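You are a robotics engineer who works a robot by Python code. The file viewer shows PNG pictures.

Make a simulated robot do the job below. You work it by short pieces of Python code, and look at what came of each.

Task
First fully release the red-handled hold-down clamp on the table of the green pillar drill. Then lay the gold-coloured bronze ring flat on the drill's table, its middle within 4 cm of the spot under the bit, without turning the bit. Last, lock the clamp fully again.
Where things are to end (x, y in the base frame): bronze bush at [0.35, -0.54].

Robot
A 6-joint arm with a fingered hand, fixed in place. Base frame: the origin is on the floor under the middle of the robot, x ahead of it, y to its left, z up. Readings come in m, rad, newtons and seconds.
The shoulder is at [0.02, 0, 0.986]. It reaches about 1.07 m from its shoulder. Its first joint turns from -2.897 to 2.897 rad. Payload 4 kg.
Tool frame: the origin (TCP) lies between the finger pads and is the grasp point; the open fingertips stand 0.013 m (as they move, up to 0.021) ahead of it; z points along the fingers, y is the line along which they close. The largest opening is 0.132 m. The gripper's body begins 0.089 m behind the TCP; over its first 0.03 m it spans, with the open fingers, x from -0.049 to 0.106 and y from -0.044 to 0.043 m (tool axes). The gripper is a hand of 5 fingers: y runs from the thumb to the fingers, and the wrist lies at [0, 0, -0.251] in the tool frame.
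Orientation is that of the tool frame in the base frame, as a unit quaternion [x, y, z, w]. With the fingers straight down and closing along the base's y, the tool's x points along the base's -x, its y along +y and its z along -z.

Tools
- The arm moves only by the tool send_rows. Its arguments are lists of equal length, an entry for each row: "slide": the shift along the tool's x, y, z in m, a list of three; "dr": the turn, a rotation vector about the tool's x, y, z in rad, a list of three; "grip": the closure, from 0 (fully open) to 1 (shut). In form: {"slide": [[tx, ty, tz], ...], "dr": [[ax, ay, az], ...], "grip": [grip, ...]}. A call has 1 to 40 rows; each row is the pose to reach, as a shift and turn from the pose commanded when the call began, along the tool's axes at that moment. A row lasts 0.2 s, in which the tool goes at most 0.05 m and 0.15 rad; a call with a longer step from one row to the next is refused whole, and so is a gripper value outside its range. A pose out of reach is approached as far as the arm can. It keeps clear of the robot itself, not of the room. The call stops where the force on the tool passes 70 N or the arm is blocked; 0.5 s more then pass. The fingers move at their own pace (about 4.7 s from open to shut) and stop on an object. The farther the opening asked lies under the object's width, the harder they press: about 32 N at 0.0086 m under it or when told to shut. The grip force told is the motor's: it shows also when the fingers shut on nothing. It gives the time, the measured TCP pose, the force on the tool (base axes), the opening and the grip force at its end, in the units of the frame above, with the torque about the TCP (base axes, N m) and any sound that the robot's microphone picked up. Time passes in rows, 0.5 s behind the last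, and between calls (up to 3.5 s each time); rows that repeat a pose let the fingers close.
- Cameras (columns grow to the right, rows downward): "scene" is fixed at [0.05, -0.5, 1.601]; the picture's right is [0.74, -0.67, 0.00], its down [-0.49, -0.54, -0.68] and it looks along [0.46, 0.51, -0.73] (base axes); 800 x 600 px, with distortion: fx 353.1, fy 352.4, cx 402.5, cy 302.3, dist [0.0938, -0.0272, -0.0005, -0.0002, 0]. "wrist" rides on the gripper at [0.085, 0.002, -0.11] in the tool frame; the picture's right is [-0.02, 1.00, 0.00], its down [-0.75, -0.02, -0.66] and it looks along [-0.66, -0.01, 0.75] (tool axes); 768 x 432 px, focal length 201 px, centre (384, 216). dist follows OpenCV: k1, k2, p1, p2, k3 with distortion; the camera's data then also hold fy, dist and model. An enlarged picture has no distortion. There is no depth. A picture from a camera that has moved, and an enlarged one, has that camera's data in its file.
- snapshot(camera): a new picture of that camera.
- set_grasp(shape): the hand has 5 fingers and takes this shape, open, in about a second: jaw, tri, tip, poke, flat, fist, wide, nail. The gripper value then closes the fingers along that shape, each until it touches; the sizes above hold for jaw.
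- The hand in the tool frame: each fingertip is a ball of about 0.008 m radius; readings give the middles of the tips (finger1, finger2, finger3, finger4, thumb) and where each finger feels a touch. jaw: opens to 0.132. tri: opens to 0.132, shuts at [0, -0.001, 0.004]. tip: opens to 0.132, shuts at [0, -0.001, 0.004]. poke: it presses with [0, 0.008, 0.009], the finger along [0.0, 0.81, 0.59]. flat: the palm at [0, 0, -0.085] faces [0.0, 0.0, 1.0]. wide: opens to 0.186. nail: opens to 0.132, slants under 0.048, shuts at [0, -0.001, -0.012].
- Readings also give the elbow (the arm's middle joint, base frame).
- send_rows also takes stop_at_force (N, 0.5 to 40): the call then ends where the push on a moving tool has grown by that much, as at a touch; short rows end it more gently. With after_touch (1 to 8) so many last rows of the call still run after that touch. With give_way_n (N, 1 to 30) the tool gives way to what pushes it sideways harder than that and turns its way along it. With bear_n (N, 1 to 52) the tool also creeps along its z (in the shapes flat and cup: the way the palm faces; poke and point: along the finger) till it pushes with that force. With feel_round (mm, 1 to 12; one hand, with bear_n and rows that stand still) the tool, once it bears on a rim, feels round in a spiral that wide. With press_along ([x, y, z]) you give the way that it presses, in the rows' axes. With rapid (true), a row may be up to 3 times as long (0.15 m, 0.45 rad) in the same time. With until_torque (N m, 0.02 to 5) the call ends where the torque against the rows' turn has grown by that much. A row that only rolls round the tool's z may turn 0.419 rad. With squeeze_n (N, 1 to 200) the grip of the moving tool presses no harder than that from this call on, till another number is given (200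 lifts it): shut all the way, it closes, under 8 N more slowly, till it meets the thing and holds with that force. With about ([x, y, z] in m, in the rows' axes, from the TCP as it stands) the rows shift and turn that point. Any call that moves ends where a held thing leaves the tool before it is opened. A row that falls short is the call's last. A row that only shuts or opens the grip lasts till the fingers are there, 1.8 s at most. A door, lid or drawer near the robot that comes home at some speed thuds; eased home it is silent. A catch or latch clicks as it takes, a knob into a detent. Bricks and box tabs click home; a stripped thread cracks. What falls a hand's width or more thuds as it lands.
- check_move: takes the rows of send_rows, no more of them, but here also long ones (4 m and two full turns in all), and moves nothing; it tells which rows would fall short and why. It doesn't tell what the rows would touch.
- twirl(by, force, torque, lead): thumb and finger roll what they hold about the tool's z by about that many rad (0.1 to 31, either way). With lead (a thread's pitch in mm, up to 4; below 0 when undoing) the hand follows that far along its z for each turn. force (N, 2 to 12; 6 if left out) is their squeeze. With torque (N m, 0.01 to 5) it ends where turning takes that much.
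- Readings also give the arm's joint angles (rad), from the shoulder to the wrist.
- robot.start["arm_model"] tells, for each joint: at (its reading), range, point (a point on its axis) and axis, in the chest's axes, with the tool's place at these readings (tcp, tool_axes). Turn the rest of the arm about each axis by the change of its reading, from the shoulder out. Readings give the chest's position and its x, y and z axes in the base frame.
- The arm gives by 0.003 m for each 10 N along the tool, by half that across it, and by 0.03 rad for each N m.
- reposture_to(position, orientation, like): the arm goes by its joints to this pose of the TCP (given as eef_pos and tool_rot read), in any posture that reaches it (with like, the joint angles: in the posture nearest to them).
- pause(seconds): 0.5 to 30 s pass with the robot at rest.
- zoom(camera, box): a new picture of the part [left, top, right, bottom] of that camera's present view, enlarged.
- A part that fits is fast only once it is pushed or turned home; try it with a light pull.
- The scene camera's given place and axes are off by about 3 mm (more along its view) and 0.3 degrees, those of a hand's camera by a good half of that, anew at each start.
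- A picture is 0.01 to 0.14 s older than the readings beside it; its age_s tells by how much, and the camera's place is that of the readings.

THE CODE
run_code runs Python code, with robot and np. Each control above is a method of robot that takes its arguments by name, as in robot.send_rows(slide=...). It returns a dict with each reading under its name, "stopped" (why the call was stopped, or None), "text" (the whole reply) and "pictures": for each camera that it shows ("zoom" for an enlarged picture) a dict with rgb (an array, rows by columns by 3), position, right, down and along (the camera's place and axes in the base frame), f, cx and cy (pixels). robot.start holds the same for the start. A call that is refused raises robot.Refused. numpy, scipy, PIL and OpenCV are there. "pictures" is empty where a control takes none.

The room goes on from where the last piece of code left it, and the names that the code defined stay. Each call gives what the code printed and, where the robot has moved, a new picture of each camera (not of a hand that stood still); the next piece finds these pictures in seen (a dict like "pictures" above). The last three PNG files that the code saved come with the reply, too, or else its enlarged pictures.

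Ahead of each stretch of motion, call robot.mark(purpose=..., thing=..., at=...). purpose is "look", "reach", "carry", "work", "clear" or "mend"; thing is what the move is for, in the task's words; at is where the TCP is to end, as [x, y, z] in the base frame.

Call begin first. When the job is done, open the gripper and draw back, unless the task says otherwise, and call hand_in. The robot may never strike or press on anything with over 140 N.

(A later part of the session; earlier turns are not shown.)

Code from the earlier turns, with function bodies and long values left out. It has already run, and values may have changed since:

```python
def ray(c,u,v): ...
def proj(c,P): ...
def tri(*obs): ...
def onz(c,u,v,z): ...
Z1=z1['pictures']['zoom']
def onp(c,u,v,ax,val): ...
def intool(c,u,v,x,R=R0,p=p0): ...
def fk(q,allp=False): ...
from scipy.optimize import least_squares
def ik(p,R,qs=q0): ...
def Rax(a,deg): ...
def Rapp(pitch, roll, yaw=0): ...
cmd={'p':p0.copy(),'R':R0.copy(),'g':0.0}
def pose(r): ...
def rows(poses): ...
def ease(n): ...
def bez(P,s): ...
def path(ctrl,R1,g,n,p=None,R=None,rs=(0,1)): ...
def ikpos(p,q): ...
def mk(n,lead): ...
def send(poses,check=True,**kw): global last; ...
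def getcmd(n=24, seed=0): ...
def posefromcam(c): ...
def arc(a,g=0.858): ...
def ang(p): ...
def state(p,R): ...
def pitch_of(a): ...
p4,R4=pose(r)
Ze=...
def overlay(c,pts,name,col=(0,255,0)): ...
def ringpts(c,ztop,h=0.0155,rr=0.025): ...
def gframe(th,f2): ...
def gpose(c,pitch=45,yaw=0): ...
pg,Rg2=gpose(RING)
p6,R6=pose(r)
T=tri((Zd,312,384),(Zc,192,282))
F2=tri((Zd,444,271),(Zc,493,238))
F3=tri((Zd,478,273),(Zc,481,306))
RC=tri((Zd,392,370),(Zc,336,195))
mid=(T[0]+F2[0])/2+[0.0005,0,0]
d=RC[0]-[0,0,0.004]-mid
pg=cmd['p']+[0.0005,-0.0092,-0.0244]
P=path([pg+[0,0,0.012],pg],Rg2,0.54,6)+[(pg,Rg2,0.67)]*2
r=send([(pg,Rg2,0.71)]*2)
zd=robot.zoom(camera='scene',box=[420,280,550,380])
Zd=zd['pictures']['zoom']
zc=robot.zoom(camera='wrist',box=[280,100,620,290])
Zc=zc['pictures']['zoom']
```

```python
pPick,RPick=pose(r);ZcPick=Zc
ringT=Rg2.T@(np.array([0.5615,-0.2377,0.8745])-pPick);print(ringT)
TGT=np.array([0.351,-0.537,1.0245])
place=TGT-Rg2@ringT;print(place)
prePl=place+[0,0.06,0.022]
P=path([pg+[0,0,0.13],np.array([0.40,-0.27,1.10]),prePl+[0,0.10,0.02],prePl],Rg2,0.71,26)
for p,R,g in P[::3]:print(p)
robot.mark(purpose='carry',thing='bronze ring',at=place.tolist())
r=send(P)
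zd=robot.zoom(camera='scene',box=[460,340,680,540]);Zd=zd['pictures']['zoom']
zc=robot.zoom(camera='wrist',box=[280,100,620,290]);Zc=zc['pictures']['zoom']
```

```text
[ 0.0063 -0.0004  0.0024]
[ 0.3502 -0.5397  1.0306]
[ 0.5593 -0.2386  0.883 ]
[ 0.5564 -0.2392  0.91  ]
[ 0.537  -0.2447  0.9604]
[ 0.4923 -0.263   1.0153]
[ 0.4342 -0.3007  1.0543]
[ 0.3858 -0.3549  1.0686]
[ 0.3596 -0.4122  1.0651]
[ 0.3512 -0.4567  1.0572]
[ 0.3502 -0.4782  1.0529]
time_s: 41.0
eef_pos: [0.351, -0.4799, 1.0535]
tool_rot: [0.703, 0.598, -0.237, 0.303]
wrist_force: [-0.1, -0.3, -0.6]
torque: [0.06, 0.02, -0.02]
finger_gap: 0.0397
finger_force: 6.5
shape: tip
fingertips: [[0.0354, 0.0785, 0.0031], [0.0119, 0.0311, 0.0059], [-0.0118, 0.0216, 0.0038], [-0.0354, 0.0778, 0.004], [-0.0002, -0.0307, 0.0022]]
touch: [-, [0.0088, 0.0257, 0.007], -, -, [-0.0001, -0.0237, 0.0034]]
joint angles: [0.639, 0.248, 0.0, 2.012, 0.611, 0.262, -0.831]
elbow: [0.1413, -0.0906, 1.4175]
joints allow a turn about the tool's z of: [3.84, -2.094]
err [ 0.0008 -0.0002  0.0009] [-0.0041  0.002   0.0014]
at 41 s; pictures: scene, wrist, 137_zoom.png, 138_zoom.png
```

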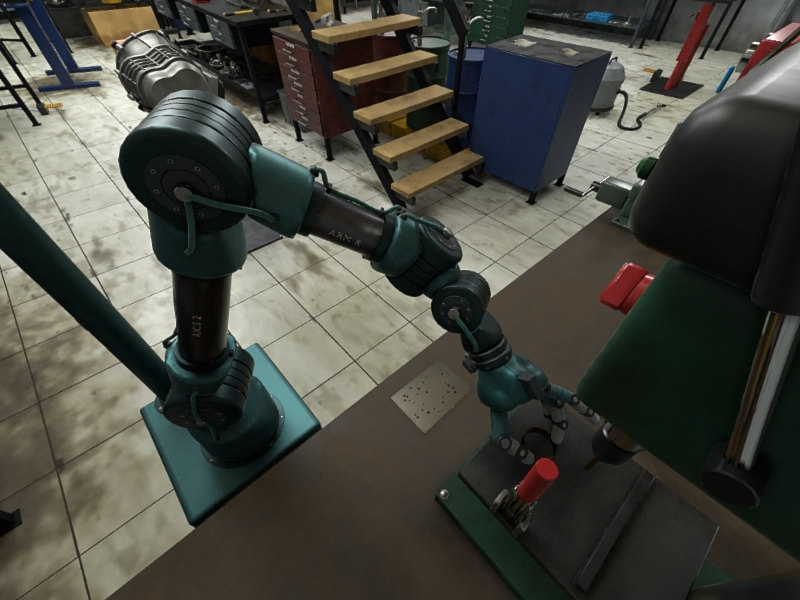

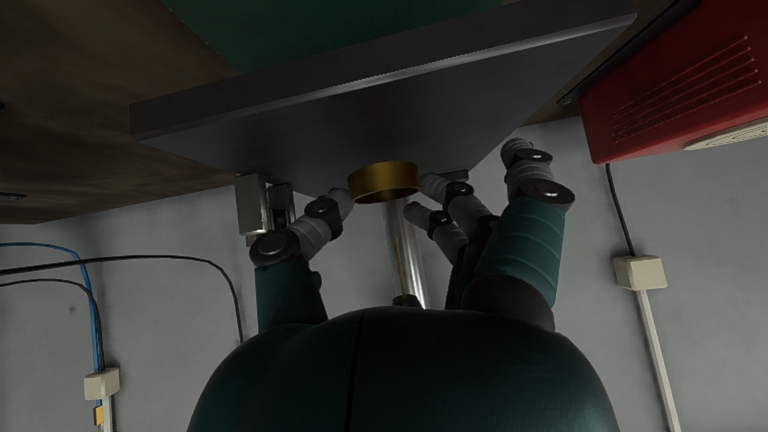

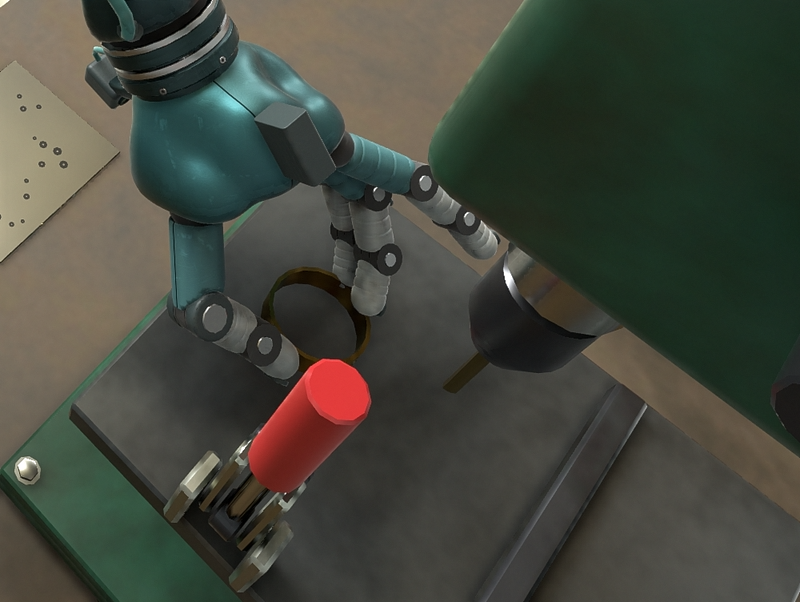

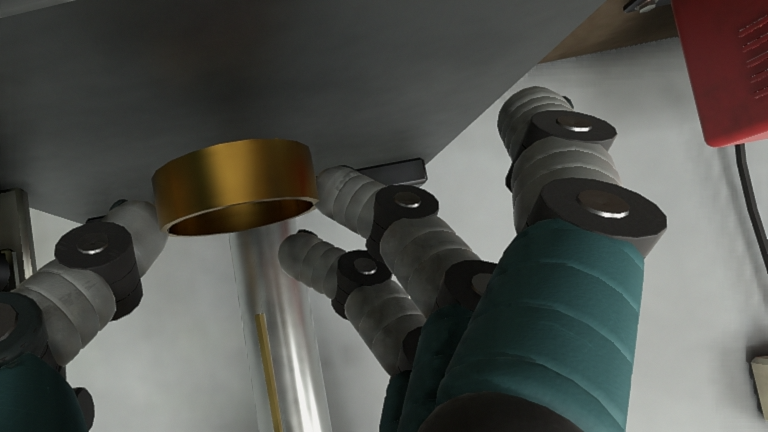

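```python
p7,R7=pose(r);W7=seen['wrist']
def camtool(c,p,R):
    c=dict(c);c['position']=R.T@(c['position']-p)
    for k in ('right','down','along'):c[k]=R.T@c[k]
    return c
A=camtool(Zd,p7,R7);B=camtool(Ze,p4,R4)
pts=[]
for a,b in (((333,172),(202,118)),((316,184),(180,150)),((303,110),(135,71)),((283,128),(113,100))):
    t=tri((A,*a),(B,*b));print(t);pts.append(t[0])
print('table edge',[onp(W7,u,v,1,-0.42) for u,v in ((135,138),(400,76),(635,18))])
def drillclear(P):
    rr=np.hypot(P[0]-0.3505,P[1]-0.5393);zs=np.linspace(1.08,1.29,211);rs=np.interp(zs,[1.08,1.138,1.139,1.158,1.196,1.2,1.29],[.002,.002,.012,.019,.019,.021,.021])
    return np.min(np.hypot(np.maximum(rr-rs,0),zs-P[2]))
for f in pts+[[-0.065,0,-0.105],[-0.051,0,-0.085],[-0.051,0.015,-0.085],[-0.048,0.02,-0.08],[-0.024,0.02,-0.085]]:
    Pq=place+Rg2@np.array(f);print(Pq,drillclear(Pq).round(4))
```

```text
(array([-0.069 ,  0.0045, -0.1057]), [0.0008, 0.0008])
(array([-0.0671, -0.0072, -0.106 ]), [0.0017, 0.0017])
(array([-0.0671,  0.0066, -0.136 ]), [0.0005, 0.0005])
(array([-0.067 , -0.0071, -0.1358]), [0.0006, 0.0006])
table edge [array([ 0.2493, -0.42  ,  1.0122]), array([ 0.3729, -0.42  ,  1.0128]), array([ 0.4569, -0.42  ,  1.0122])]
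[ 0.3395 -0.5137  1.1537] 1.0331
[ 0.3283 -0.511   1.151 ] 1.0307
[ 0.3409 -0.4912  1.1741] 1.0099
[ 0.3275 -0.4899  1.172 ] 1.0089
[ 0.3357 -0.511   1.1498] 1.0306
[ 0.3388 -0.5153  1.126 ] 1.0362
[ 0.3535 -0.5169  1.1282] 1.0376
[ 0.3591 -0.5188  1.1233] 1.0397
[ 0.3632 -0.4985  1.1102] 1.02
at 41 s; pictures: none, as the robot has not moved
```

```python
Rpl=Rax([0,-1,0],1.0)@Rg2
TGT=np.array([0.3505,-0.536,1.0245]);place=TGT-Rpl@ringT
P=path([place+[0,0.015,0.008],place+[0,0,0.007],place+[0,0,0.003]],Rpl,0.71,12)+[(place+[0,0,dz],Rpl,0.71) for dz in (0.002,0.001,0,-0.001,-0.002,-0.003)]
r=send(P,stop_at_force=2.5)
zd=robot.zoom(camera='scene',box=[480,370,680,540]);Zd=zd['pictures']['zoom']
zc=robot.zoom(camera='wrist',box=[280,100,620,290]);Zc=zc['pictures']['zoom']
```

```text
RESYNC stopped in row 18: the force on the tool changed by as much as was asked; the commanded pose now lies on the row's line, as far along as the tool got
time_s: 46.2
eef_pos: [0.3491, -0.5408, 1.0305]
tool_rot: [0.705, 0.594, -0.232, 0.31]
wrist_force: [0.6, 0.1, 1.1]
torque: [0.01, -0.05, 0.01]
finger_gap: 0.0397
finger_force: 6.4
shape: tip
fingertips: [[0.0354, 0.0785, 0.0031], [0.0119, 0.0311, 0.0059], [-0.0118, 0.0216, 0.0038], [-0.0354, 0.0778, 0.004], [-0.0002, -0.0307, 0.0022]]
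touch: [[0.0394, 0.0767, 0.0074], [0.0086, 0.026, 0.0062], -, -, [-0.0004, -0.0226, 0.0047]]
joint angles: [0.757, 0.342, 0.0, 1.934, 0.524, 0.197, -0.871]
elbow: [0.1598, -0.129, 1.4005]
joints allow a turn about the tool's z of: [3.84, -2.094]
stopped in row 18: the force on the tool changed by as much as was asked; the commanded pose now lies on the row's line, as far along as the tool got
err [-0.0005 -0.0021  0.0029] [-0.0086  0.0007 -0.0004]
at 46 s; pictures: scene, wrist, 142_zoom.png, 143_zoom.png
```

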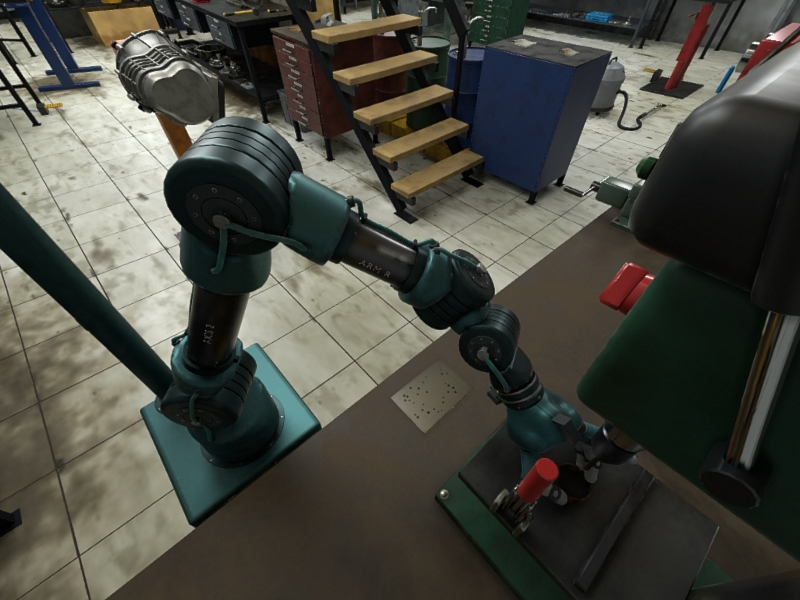

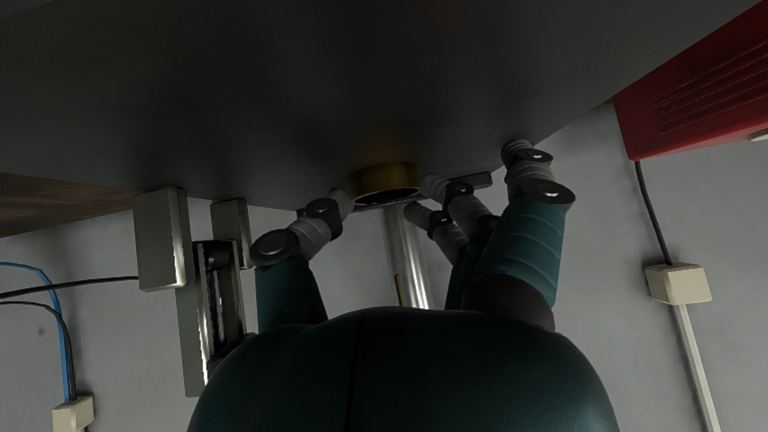

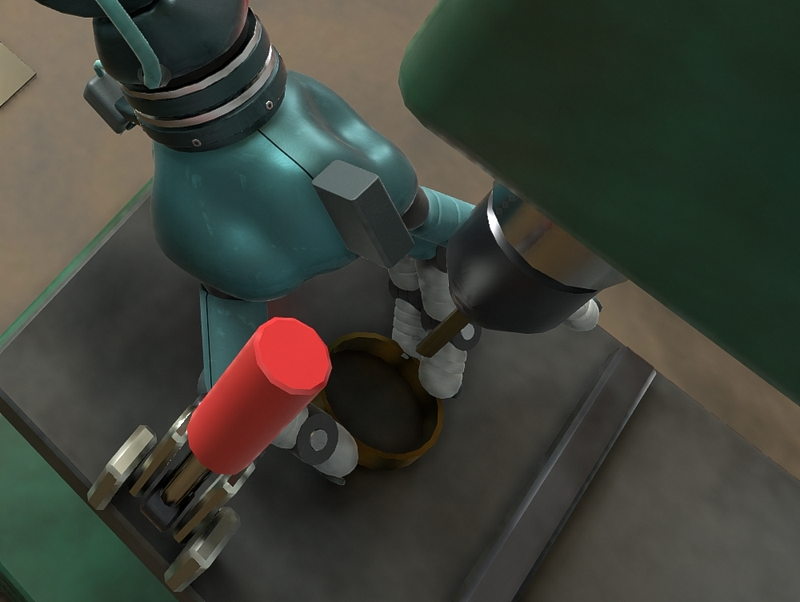

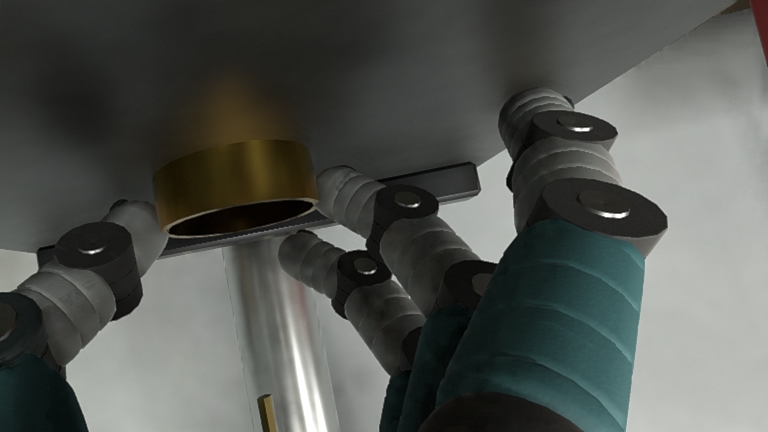

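```python
pc,Rc=getcmd(14);cmd['p'],cmd['R']=pc,Rc
a0=pc+[0,0,0.001]
hT=np.array([0,0.001,0.0]);PIV=np.array([0.2465,-0.5052,1.0462]);rad=0.122
def pitch_of(a): return np.interp(a,[-10,5,17,30,55,90,200],[33,33,25,19,19,9,9])
pH,RH,_=arc(90)
preH=pH-0.034*RH[:,2]
P=path([a0+[0,0.045,0.022],np.array([0.35,-0.41,1.11]),np.array([0.27,-0.43,1.17]),preH],RH,0.53,22,p=a0,R=Rc,rs=(0.25,1))
q=np.array(r['joint angles'])
for p,R,g in P[::2]:
    q,e=ik(p,R,q);print(p,q.round(2),round(e,4),'thumb',p+R@[0,-0.041,0.003],'f4',p+R@[-0.035,0.1,-0.01],'cam',p+R@[0.106,0,-0.11])
t=robot.check_move(**rows(P))['text'];print(t)
```

```text
n 14 res 0.0011 cmd [ 0.3496 -0.5397  1.03  ] dp [ 0.0005  0.0011 -0.0005] dR [ 0.0049 -0.0022  0.0008]
[ 0.3496 -0.5388  1.0314] [ 0.76  0.34  0.    1.94  0.52  0.2  -0.87] 0.0 thumb [ 0.3095 -0.5367  1.0226] f4 [ 0.4408 -0.5663  1.079 ] cam [ 0.3648 -0.3868  1.0355]
[ 0.3496 -0.5312  1.0354] [ 0.75  0.32  0.    1.95  0.53  0.21 -0.87] 0.0 thumb [ 0.3095 -0.5291  1.0266] f4 [ 0.4407 -0.5587  1.0829] cam [ 0.3647 -0.3792  1.0394]
[ 0.3491 -0.5152  1.0446] [ 0.72  0.29  0.    1.97  0.54  0.23 -0.86] 0.0 thumb [ 0.309  -0.5131  1.0358] f4 [ 0.4403 -0.5427  1.0922] cam [ 0.3642 -0.3632  1.0487]
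[ 0.3464 -0.4922  1.0606] [ 0.67  0.24  0.    2.01  0.58  0.24 -0.85] 0.0 thumb [ 0.3063 -0.4904  1.0519] f4 [ 0.4378 -0.5186  1.1084] cam [ 0.361  -0.3401  1.0622]
[ 0.3385 -0.4673  1.0832] [ 0.61  0.18  0.    2.08  0.66  0.2  -0.84] 0.0 thumb [ 0.2982 -0.4668  1.0749] f4 [ 0.4308 -0.489   1.1315] cam [ 0.3506 -0.3153  1.0741]
[ 0.323  -0.4481  1.1094] [ 0.54  0.11  0.    2.17  0.76  0.11 -0.83] 0.0 thumb [ 0.2826 -0.4496  1.1019] f4 [ 0.4167 -0.4618  1.158 ] cam [ 0.3309 -0.2979  1.0829]
[ 0.3012 -0.4402  1.1344] [ 0.49  0.06  0.    2.27  0.86 -0.02 -0.83] 0.0 thumb [ 0.2607 -0.4439  1.1282] f4 [ 0.3963 -0.444   1.182 ] cam [ 0.3034 -0.2951  1.0867]
[ 0.2777 -0.4437  1.1533] [ 0.5   0.04  0.    2.37  0.94 -0.21 -0.8 ] 0.0 thumb [ 0.2373 -0.4496  1.1489] f4 [ 0.374  -0.4372  1.1983] cam [ 0.2736 -0.3074  1.0844]
[ 0.2583 -0.4539  1.164 ] [ 0.54  0.06  0.    2.46  1.01 -0.41 -0.75] 0.0 thumb [ 0.218  -0.4615  1.1615] f4 [ 0.3553 -0.4384  1.2052] cam [ 0.2483 -0.3285  1.0773]
[ 0.2461 -0.4645  1.1678] [ 0.59  0.11  0.    2.52  1.1  -0.58 -0.67] 0.0 thumb [ 0.206  -0.4733  1.1668] f4 [ 0.3433 -0.4427  1.2053] cam [ 0.2316 -0.3492  1.0687]
[ 0.2408 -0.4709  1.1682] [ 0.61  0.15  0.    2.55  1.17 -0.68 -0.58] 0.0 thumb [ 0.2008 -0.4802  1.1681] f4 [ 0.338  -0.4458  1.2035] cam [ 0.2239 -0.3615  1.063 ]
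every row is in reach
fingertips at the last pose, as now bent (base frame): [[0.318, -0.462, 1.133], [0.272, -0.473, 1.157], [0.263, -0.472, 1.181], [0.318, -0.463, 1.203], [0.21, -0.479, 1.169]]
at 46 s; pictures: scene, wrist
```

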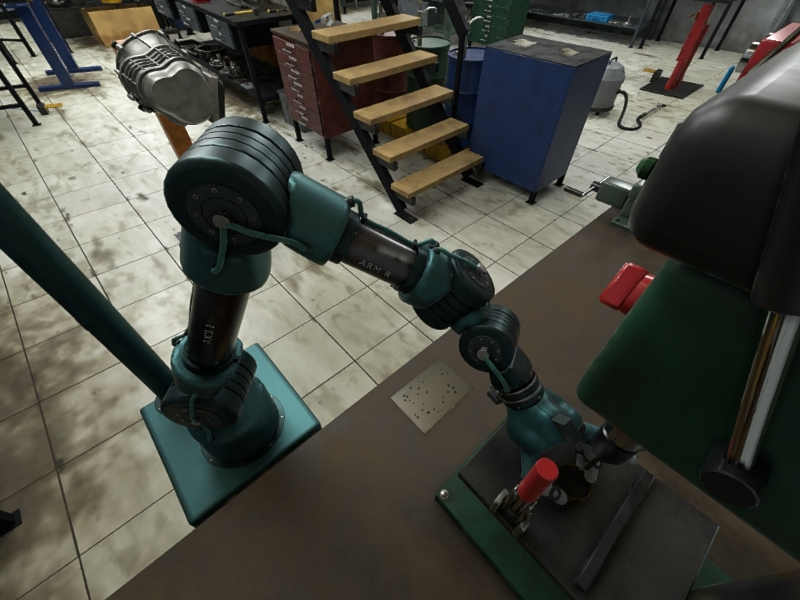

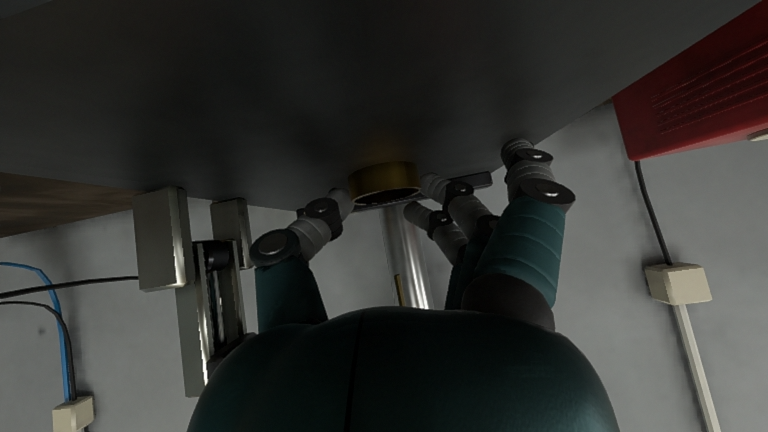

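```python
robot.mark(purpose='clear',thing='bronze ring',at=P[6][0].tolist())
r=send([(pc,Rc,0.53),(a0,Rc,0.53)],squeeze_n=200)
assert r['finger_gap']>0.057
robot.mark(purpose='reach',thing='red handle of the hold-down clamp',at=pH.tolist())
r=send(P)
r=robot.set_grasp(shape='jaw');last=r;cmd['g']=0;print(r['text'])
zd=robot.zoom(camera='scene',box=[480,370,680,540]);Zd=zd['pictures']['zoom']
```

```text
time_s: 48.0
eef_pos: [0.3498, -0.5397, 1.0312]
tool_rot: [0.705, 0.595, -0.229, 0.31]
wrist_force: [0.9, -0.3, 0.5]
torque: [0.0, 0.04, 0.0]
finger_gap: 0.0626
finger_force: 0.1
shape: tip
fingertips: [[0.0351, 0.1027, -0.0116], [0.0118, 0.0394, 0.0047], [-0.0124, 0.0389, 0.0053], [-0.0349, 0.0998, -0.01], [-0.0002, -0.0434, 0.0025]]
touch: [-, -, -, -, [0.0053, -0.0476, 0.0128]]
joint angles: [0.761, 0.34, 0.0, 1.93, 0.517, 0.204, -0.873]
elbow: [0.1574, -0.1325, 1.3994]
joints allow a turn about the tool's z of: [3.84, -2.094]
err [0.0002 0.     0.0002] [-0.0009 -0.0014  0.0025]
time_s: 52.8
eef_pos: [0.2415, -0.4707, 1.1684]
tool_rot: [0.461, 0.537, -0.46, 0.537]
wrist_force: [0.6, 0.5, 0.1]
torque: [-0.03, 0.0, -0.02]
finger_gap: 0.062
finger_force: 0.1
shape: tip
fingertips: [[0.0351, 0.1027, -0.0116], [0.0118, 0.0394, 0.0047], [-0.0124, 0.0389, 0.0053], [-0.0345, 0.1012, -0.0105], [0.0003, -0.0418, 0.0028]]
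joint angles: [0.614, 0.155, 0.0, 2.545, 1.178, -0.679, -0.579]
elbow: [0.1088, -0.0623, 1.4262]
joints allow a turn about the tool's z of: [3.491, -2.443]
err [0.0013 0.0011 0.0002] [ 0.0011 -0.0009 -0.004 ]
time_s: 53.7
eef_pos: [0.2415, -0.4707, 1.1685]
tool_rot: [0.461, 0.537, -0.459, 0.537]
wrist_force: [-0.9, -0.7, -0.3]
torque: [-0.04, 0.01, -0.01]
finger_gap: 0.1305
finger_force: 0.1
shape: jaw
fingertips: [[0.0343, 0.075, 0.0054], [0.0116, 0.0742, 0.0051], [-0.0124, 0.0725, 0.0045], [-0.0353, 0.0744, 0.0048], [-0.0002, -0.0709, 0.0049]]
joint angles: [0.614, 0.157, 0.0, 2.545, 1.18, -0.677, -0.579]
elbow: [0.1107, -0.0612, 1.4262]
chest position: [-0.0005, -0.0002, 0.9858]
chest axes: [[1.0, 0.0, 0.0], [0.0, 1.0, 0.0], [0.0, 0.0, 1.0]]
at 54 s; pictures: scene, wrist, 166_zoom.png
```

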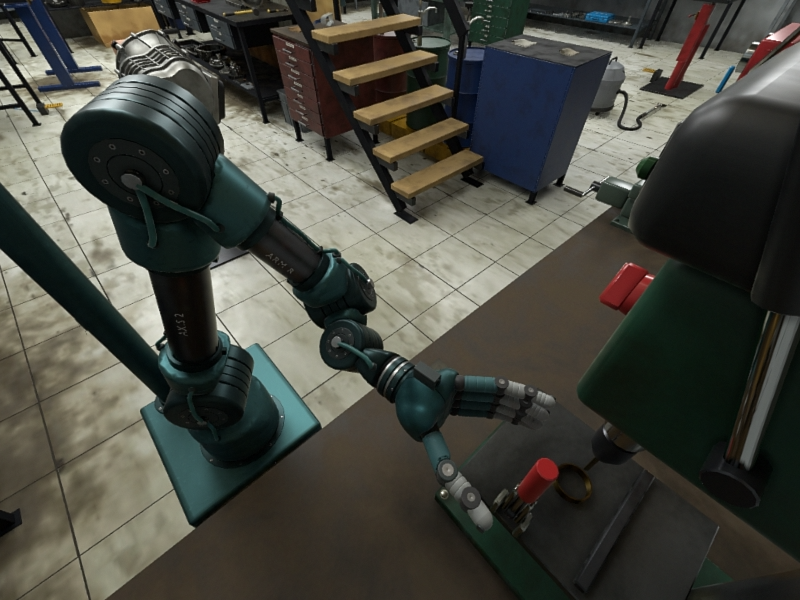

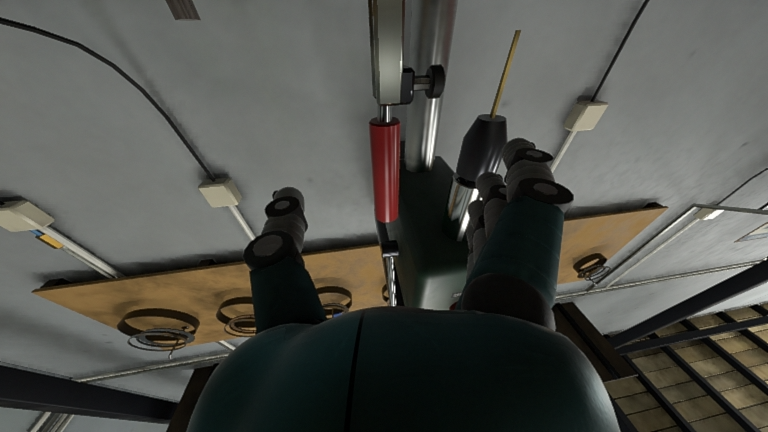

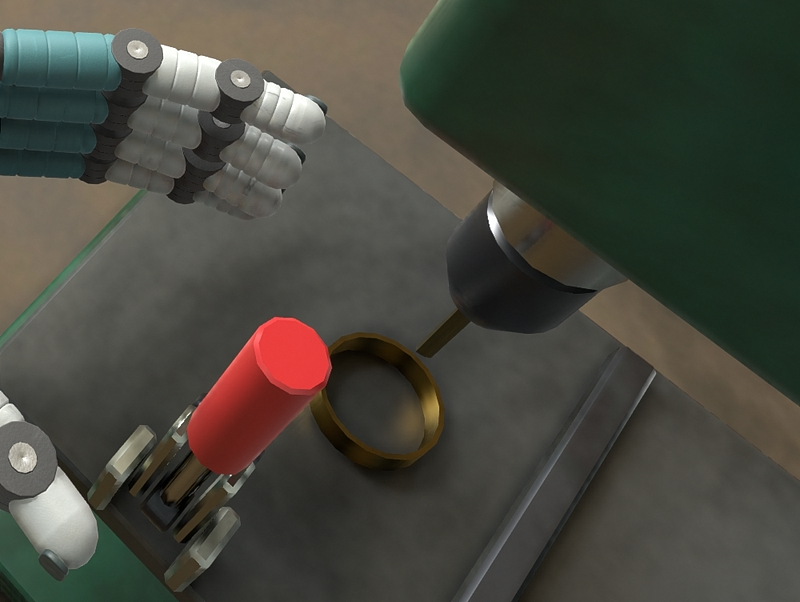

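```python
pts=np.array([onz(Zd,u,v,1.028) for u,v in ((358,333),(400,343),(432,375),(445,415),(432,448),(400,460),(362,447),(333,414))])
f=least_squares(lambda x:np.hypot(pts[:,0]-x[0],pts[:,1]-x[1])-x[2],[0.35,-0.54,0.025]);print('ring',f.x,f.fun)
P=path([pH],RH,0.70,9)+[(pH,RH,0.895)]*2
r=send(P)
zd=robot.zoom(camera='scene',box=[420,360,650,560]);Zd=zd['pictures']['zoom']
```

```text
ring [ 0.3524 -0.5402  0.0246] [ 0.0002  0.0002 -0.0002 -0.0001 -0.0001  0.0003  0.0003 -0.0005]
time_s: 57.7
eef_pos: [0.247, -0.5059, 1.1674]
tool_rot: [0.46, 0.537, -0.459, 0.537]
wrist_force: [0.8, -1.6, 0.0]
mean force: [0.7, -2.38, 0.07]
torque: [0.0, 0.0, 0.05]
finger_gap: 0.0177
finger_force: 14.4
shape: jaw
fingertips: [[0.0352, 0.0167, 0.0048], [0.0121, 0.0161, 0.0053], [-0.0121, 0.0157, 0.0056], [-0.0346, 0.0172, 0.0052], [0.0006, -0.0169, 0.0012]]
touch: [[0.0344, 0.0104, 0.0038], [0.012, 0.0107, 0.0034], [-0.0124, 0.0103, 0.0017], [-0.0345, 0.0099, 0.0029], [-0.0007, -0.0094, 0.0014]]
joint angles: [0.707, 0.187, 0.0, 2.454, 1.059, -0.726, -0.7]
elbow: [0.1121, -0.0817, 1.4253]
joints allow a turn about the tool's z of: [3.665, -2.269]
err [ 0.0015 -0.0005 -0.0008] [ 0.0011 -0.0009 -0.0018]
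at 58 s; pictures: scene, wrist, 170_zoom.png
```

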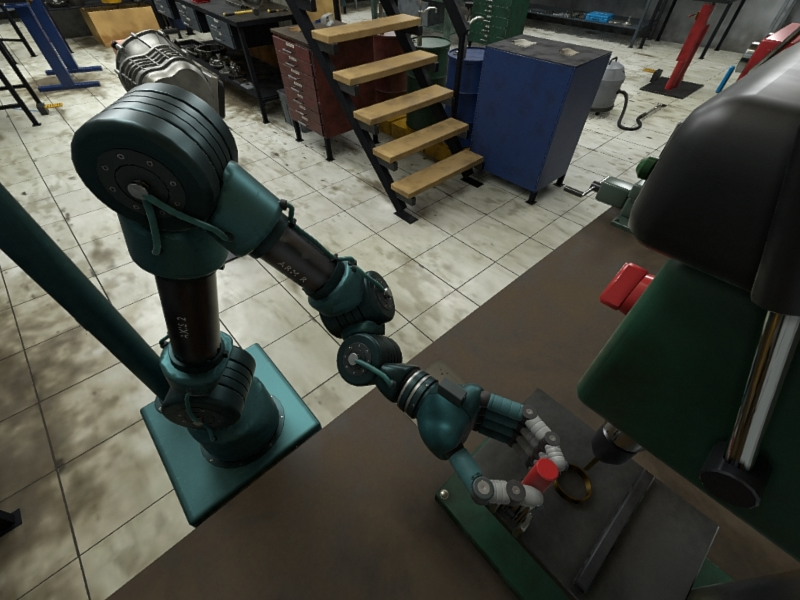

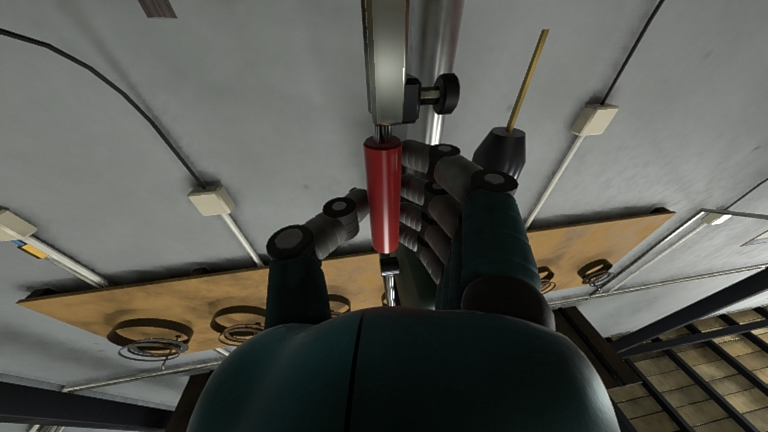

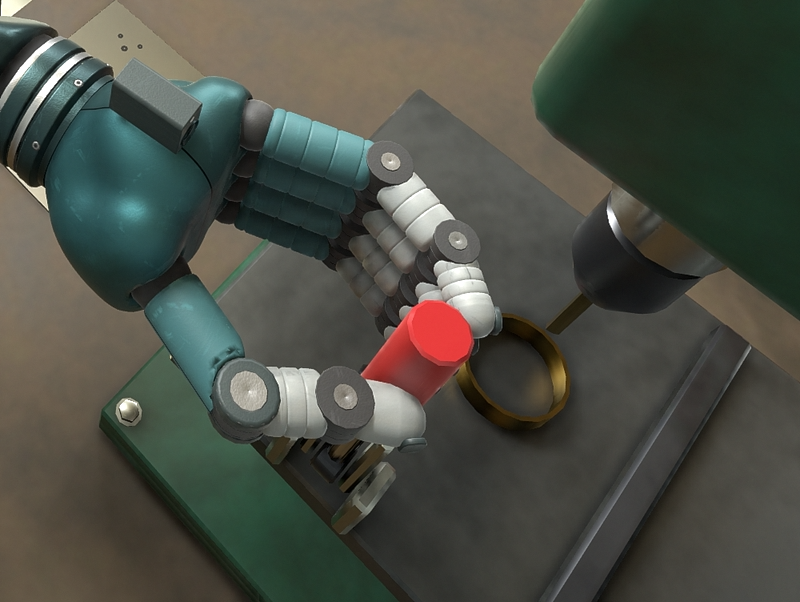

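```python
robot.mark(purpose='work',thing='red handle of the hold-down clamp',at=arc(0)[0].tolist())
P=[arc(a,0.895) for a in [89,87.5]+list(np.linspace(85.5,12,33))]
r=send(P,stop_at_force=25)
print(state(*pose(r)))
zd=robot.zoom(camera='scene',box=[470,380,650,540]);Zd=zd['pictures']['zoom']
zc=robot.zoom(camera='wrist',box=[250,60,560,280]);Zc=zc['pictures']['zoom']
```

```text
time_s: 65.2
eef_pos: [0.3664, -0.5081, 1.0734]
tool_rot: [0.056, 0.852, -0.512, 0.091]
wrist_force: [2.4, -8.4, 0.9]
torque: [-0.06, -0.08, 0.05]
finger_gap: 0.0167
finger_force: 11.6
shape: jaw
fingertips: [[0.0353, 0.0149, 0.0055], [0.0121, 0.0151, 0.005], [-0.0122, 0.0139, 0.0037], [-0.0347, 0.0135, 0.0048], [0.0001, -0.0179, 0.0017]]
touch: [[0.0351, 0.0094, 0.0019], [0.0122, 0.0097, 0.0006], [-0.0116, 0.0088, 0.0009], [-0.0334, 0.0089, -0.0004], [0.0001, -0.0104, 0.0006]]
joint angles: [0.595, 0.295, 0.0, 2.107, 0.749, -0.117, -2.299]
elbow: [0.1639, -0.0979, 1.4082]
joints allow a turn about the tool's z of: [5.236, -0.698]
err [ 0.0007 -0.0024  0.001 ] [-0.0056 -0.0047 -0.0035]
{'a_rot': np.float64(12.3), 'pitch': np.float64(28.0), 'h': array([ 0.3666, -0.5076,  1.0725]), 'a_pos': np.float64(12.4), 'rad': 0.1229}
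at 65 s; pictures: scene, wrist, 174_zoom.png, 175_zoom.png
```

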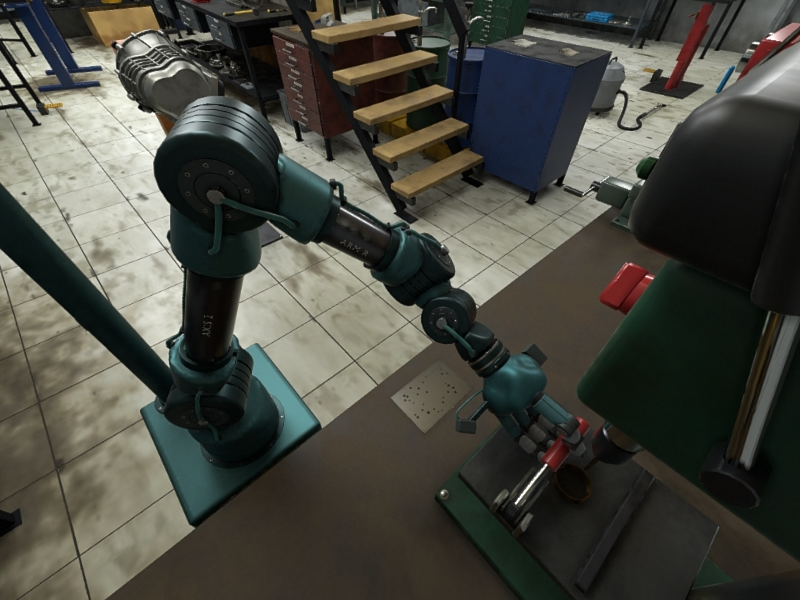

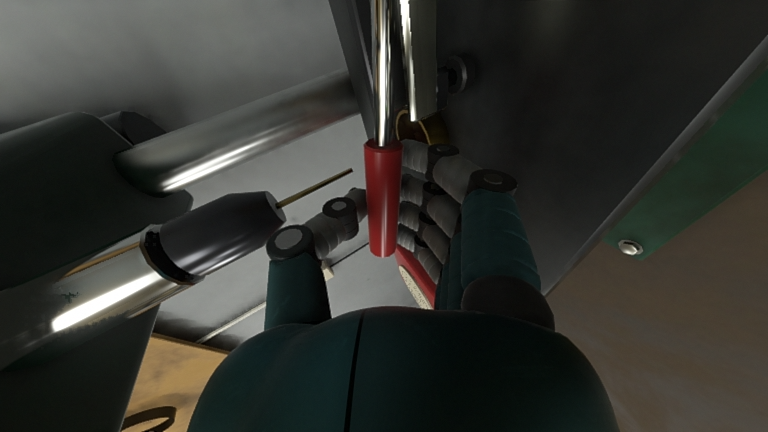

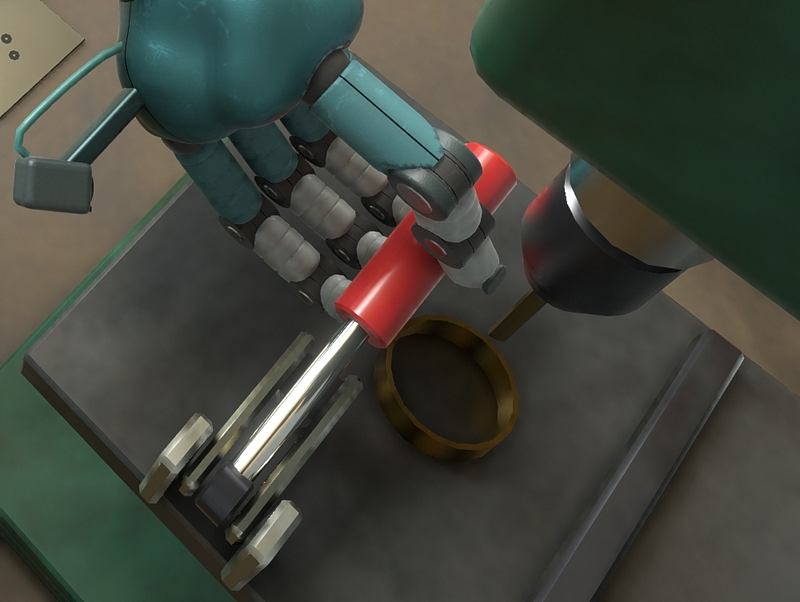

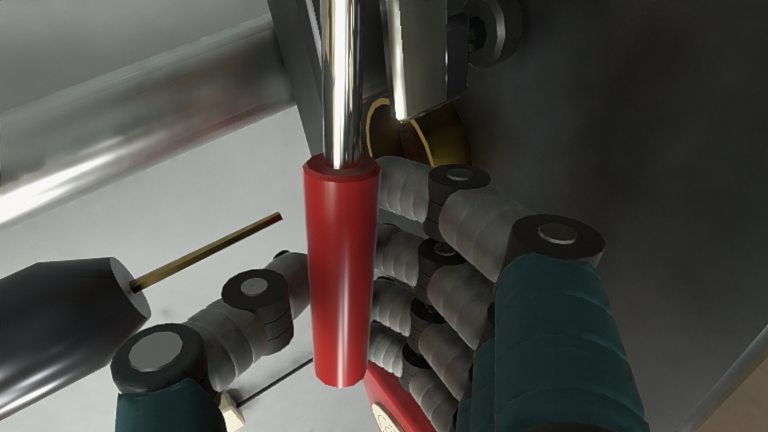

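```python
def pitch_of(a): return np.interp(a,[-10,2,12,17,30,55,90,200],[35,35,28.3,25,19,19,9,9])
P=[arc(a,0.895) for a in list(np.arange(10.5,2.9,-1.5))+[2,1,0,-0.7,-1.4,-2.1,-2.8]]
r=send(P,stop_at_force=20)
print(state(*pose(r)))
zd=robot.zoom(camera='scene',box=[470,400,670,560]);Zd=zd['pictures']['zoom']
zc=robot.zoom(camera='wrist',box=[250,60,560,280]);Zc=zc['pictures']['zoom']
```

```text
time_s: 68.2
eef_pos: [0.3681, -0.5059, 1.0435]
tool_rot: [-0.01, 0.886, -0.463, -0.019]
wrist_force: [1.1, -4.0, 3.6]
torque: [0.01, -0.06, -0.02]
finger_gap: 0.0162
finger_force: 7.9
shape: jaw
fingertips: [[0.0353, 0.0149, 0.0055], [0.0121, 0.0151, 0.005], [-0.012, 0.0141, 0.0052], [-0.0351, 0.0132, 0.0048], [-0.0003, -0.0191, 0.003]]
touch: [[0.0351, 0.0092, 0.0032], [0.0121, 0.0083, 0.0015], [-0.0105, 0.0074, 0.002], [-0.0342, 0.0058, 0.0023], [0.0005, -0.0121, 0.0011]]
joint angles: [0.574, 0.365, 0.0, 2.005, 0.784, 0.093, -2.531]
elbow: [0.1894, -0.1073, 1.3956]
joints allow a turn about the tool's z of: [5.411, -0.349]
heard: click
err [-0.0003 -0.0001  0.0024] [-0.0031 -0.0059  0.0003]
{'a_rot': np.float64(-2.5), 'pitch': np.float64(34.8), 'h': array([ 0.3681, -0.5053,  1.0427]), 'a_pos': np.float64(-1.7), 'rad': 0.1216}
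at 68 s; pictures: scene, wrist, 179_zoom.png, 180_zoom.png
```

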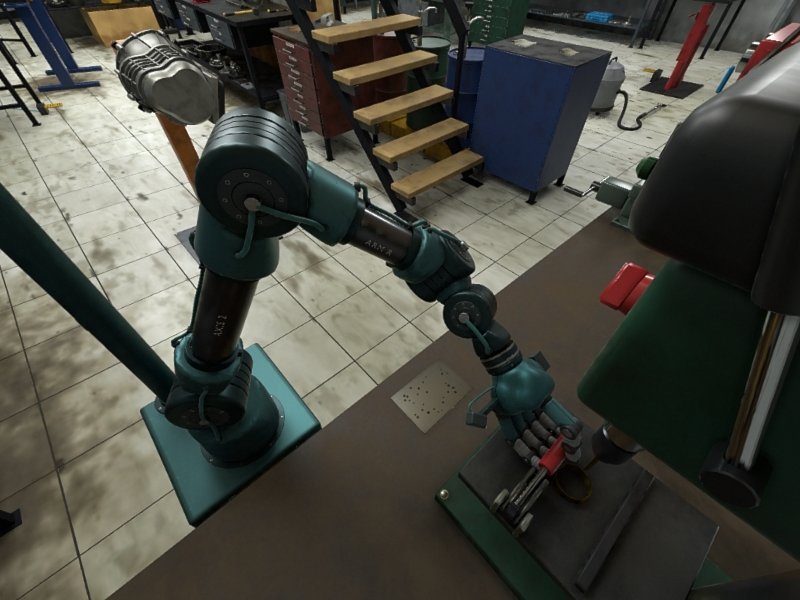

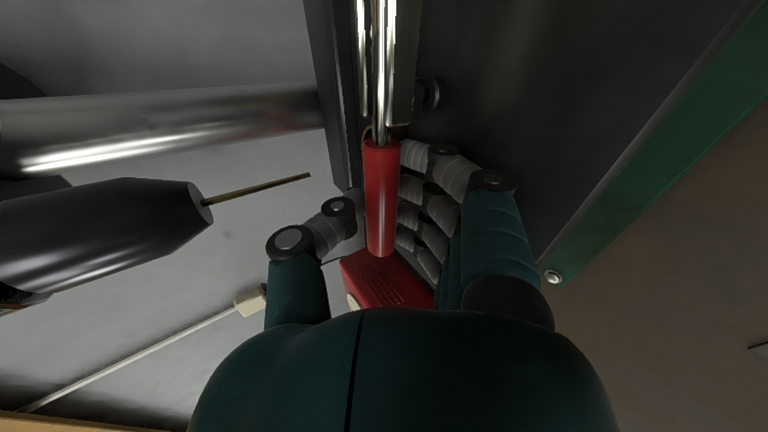

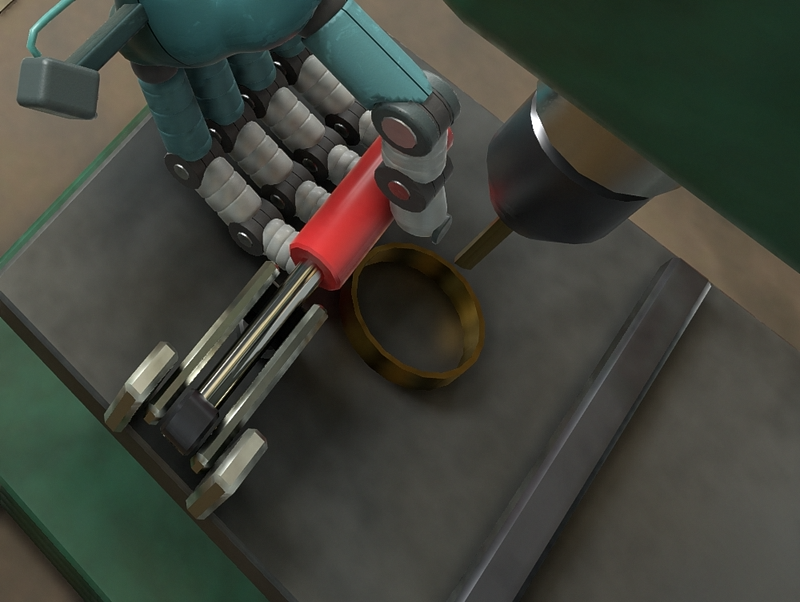

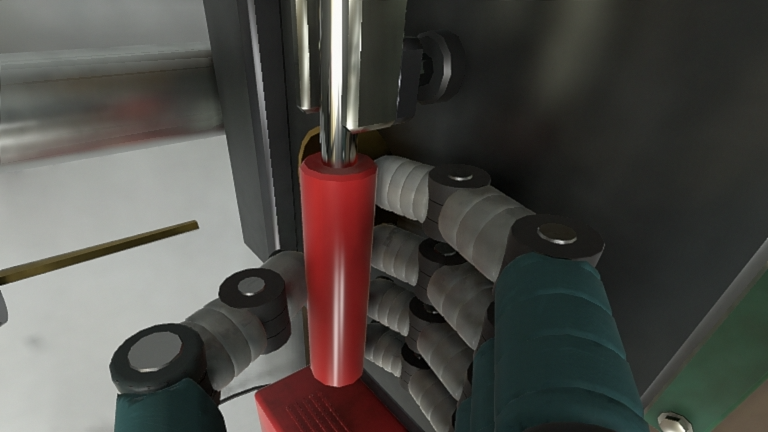

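```python
pn,Rn,_=arc(-0.4)
end=pn-0.19*Rn[:,2]
robot.mark(purpose='clear',thing='red handle of the hold-down clamp',at=end.tolist())
P=path([end],Rn,0.78,16,p=pn,R=Rn)
P=[(p,R,0.78 if np.linalg.norm(p-pn)<0.07 else 0.0) for p,R,g in P]
P=[(pn,Rn,0.78),(pn,Rn,0.78),(pn,Rn,0.775)]+P+[(end,Rn,0.0)]
r=send(P)
zd=robot.zoom(camera='scene',box=[470,400,670,560]);Zd=zd['pictures']['zoom']
def red(im):
    im=im.astype(int);m=(im[...,0]>140)&(im[...,0]>im[...,1]+50)&(im[...,0]>im[...,2]+50);m[:,470:]=0;m[295:]=0
    ys,xs=np.nonzero(m);return xs.mean(),ys.mean(),xs.min(),xs.max(),ys.min(),ys.max()
print(red(Z1['rgb']),red(Zd['rgb']))
```

```text
time_s: 72.9
eef_pos: [0.3701, -0.3508, 1.1553]
tool_rot: [-0.002, 0.887, -0.462, -0.005]
wrist_force: [-0.9, 0.3, -1.0]
torque: [0.0, -0.02, 0.01]
finger_gap: 0.1316
finger_force: 0.1
shape: jaw
fingertips: [[0.0354, 0.074, 0.0046], [0.0116, 0.0747, 0.0047], [-0.012, 0.0737, 0.0047], [-0.035, 0.0731, 0.005], [-0.0007, -0.076, 0.0037]]
joint angles: [0.194, 0.103, 0.0, 2.033, 1.073, 0.415, -2.541]
elbow: [0.1066, -0.02, 1.4342]
joints allow a turn about the tool's z of: [5.411, -0.349]
err [ 0.0008 -0.0007  0.0002] [-0.0005  0.0037 -0.0011]
(np.float64(372.94498709915223), np.float64(187.37882417987467), np.int64(289), np.int64(450), np.int64(103), np.int64(277)) (np.float64(371.6905585763717), np.float64(185.92249134948096), np.int64(290), np.int64(449), np.int64(103), np.int64(274))
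at 73 s; pictures: scene, wrist, 184_zoom.png
```

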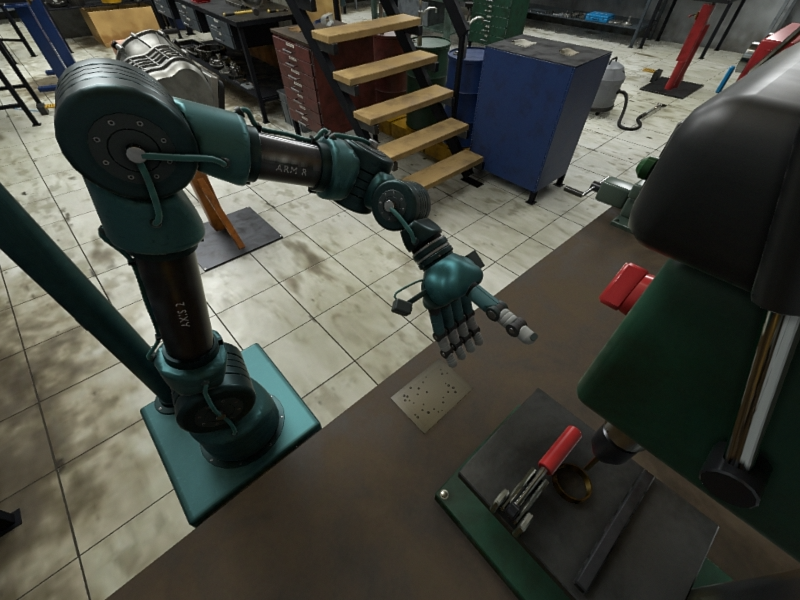

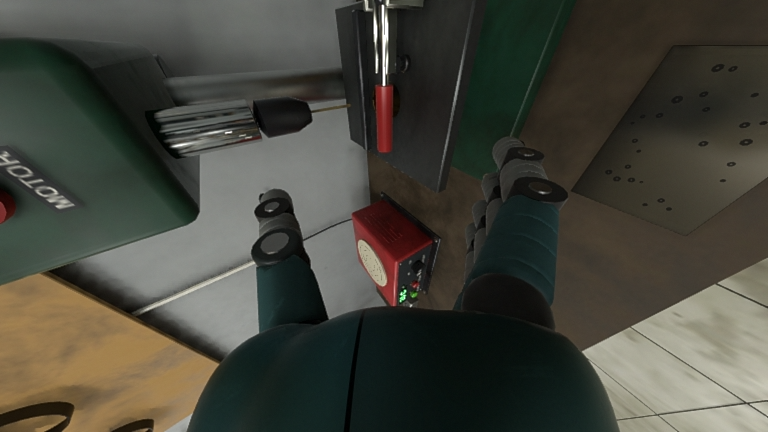

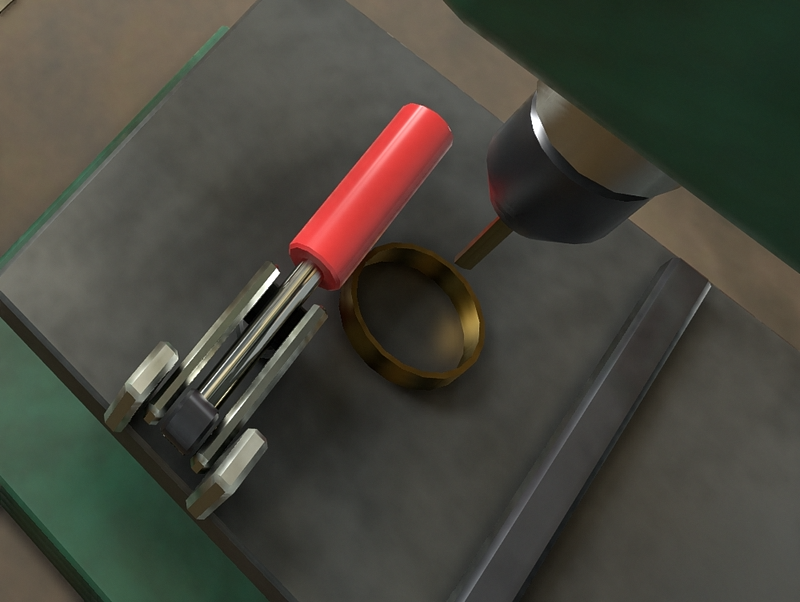

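Request:
hand_in()

```text
Handed in.
```

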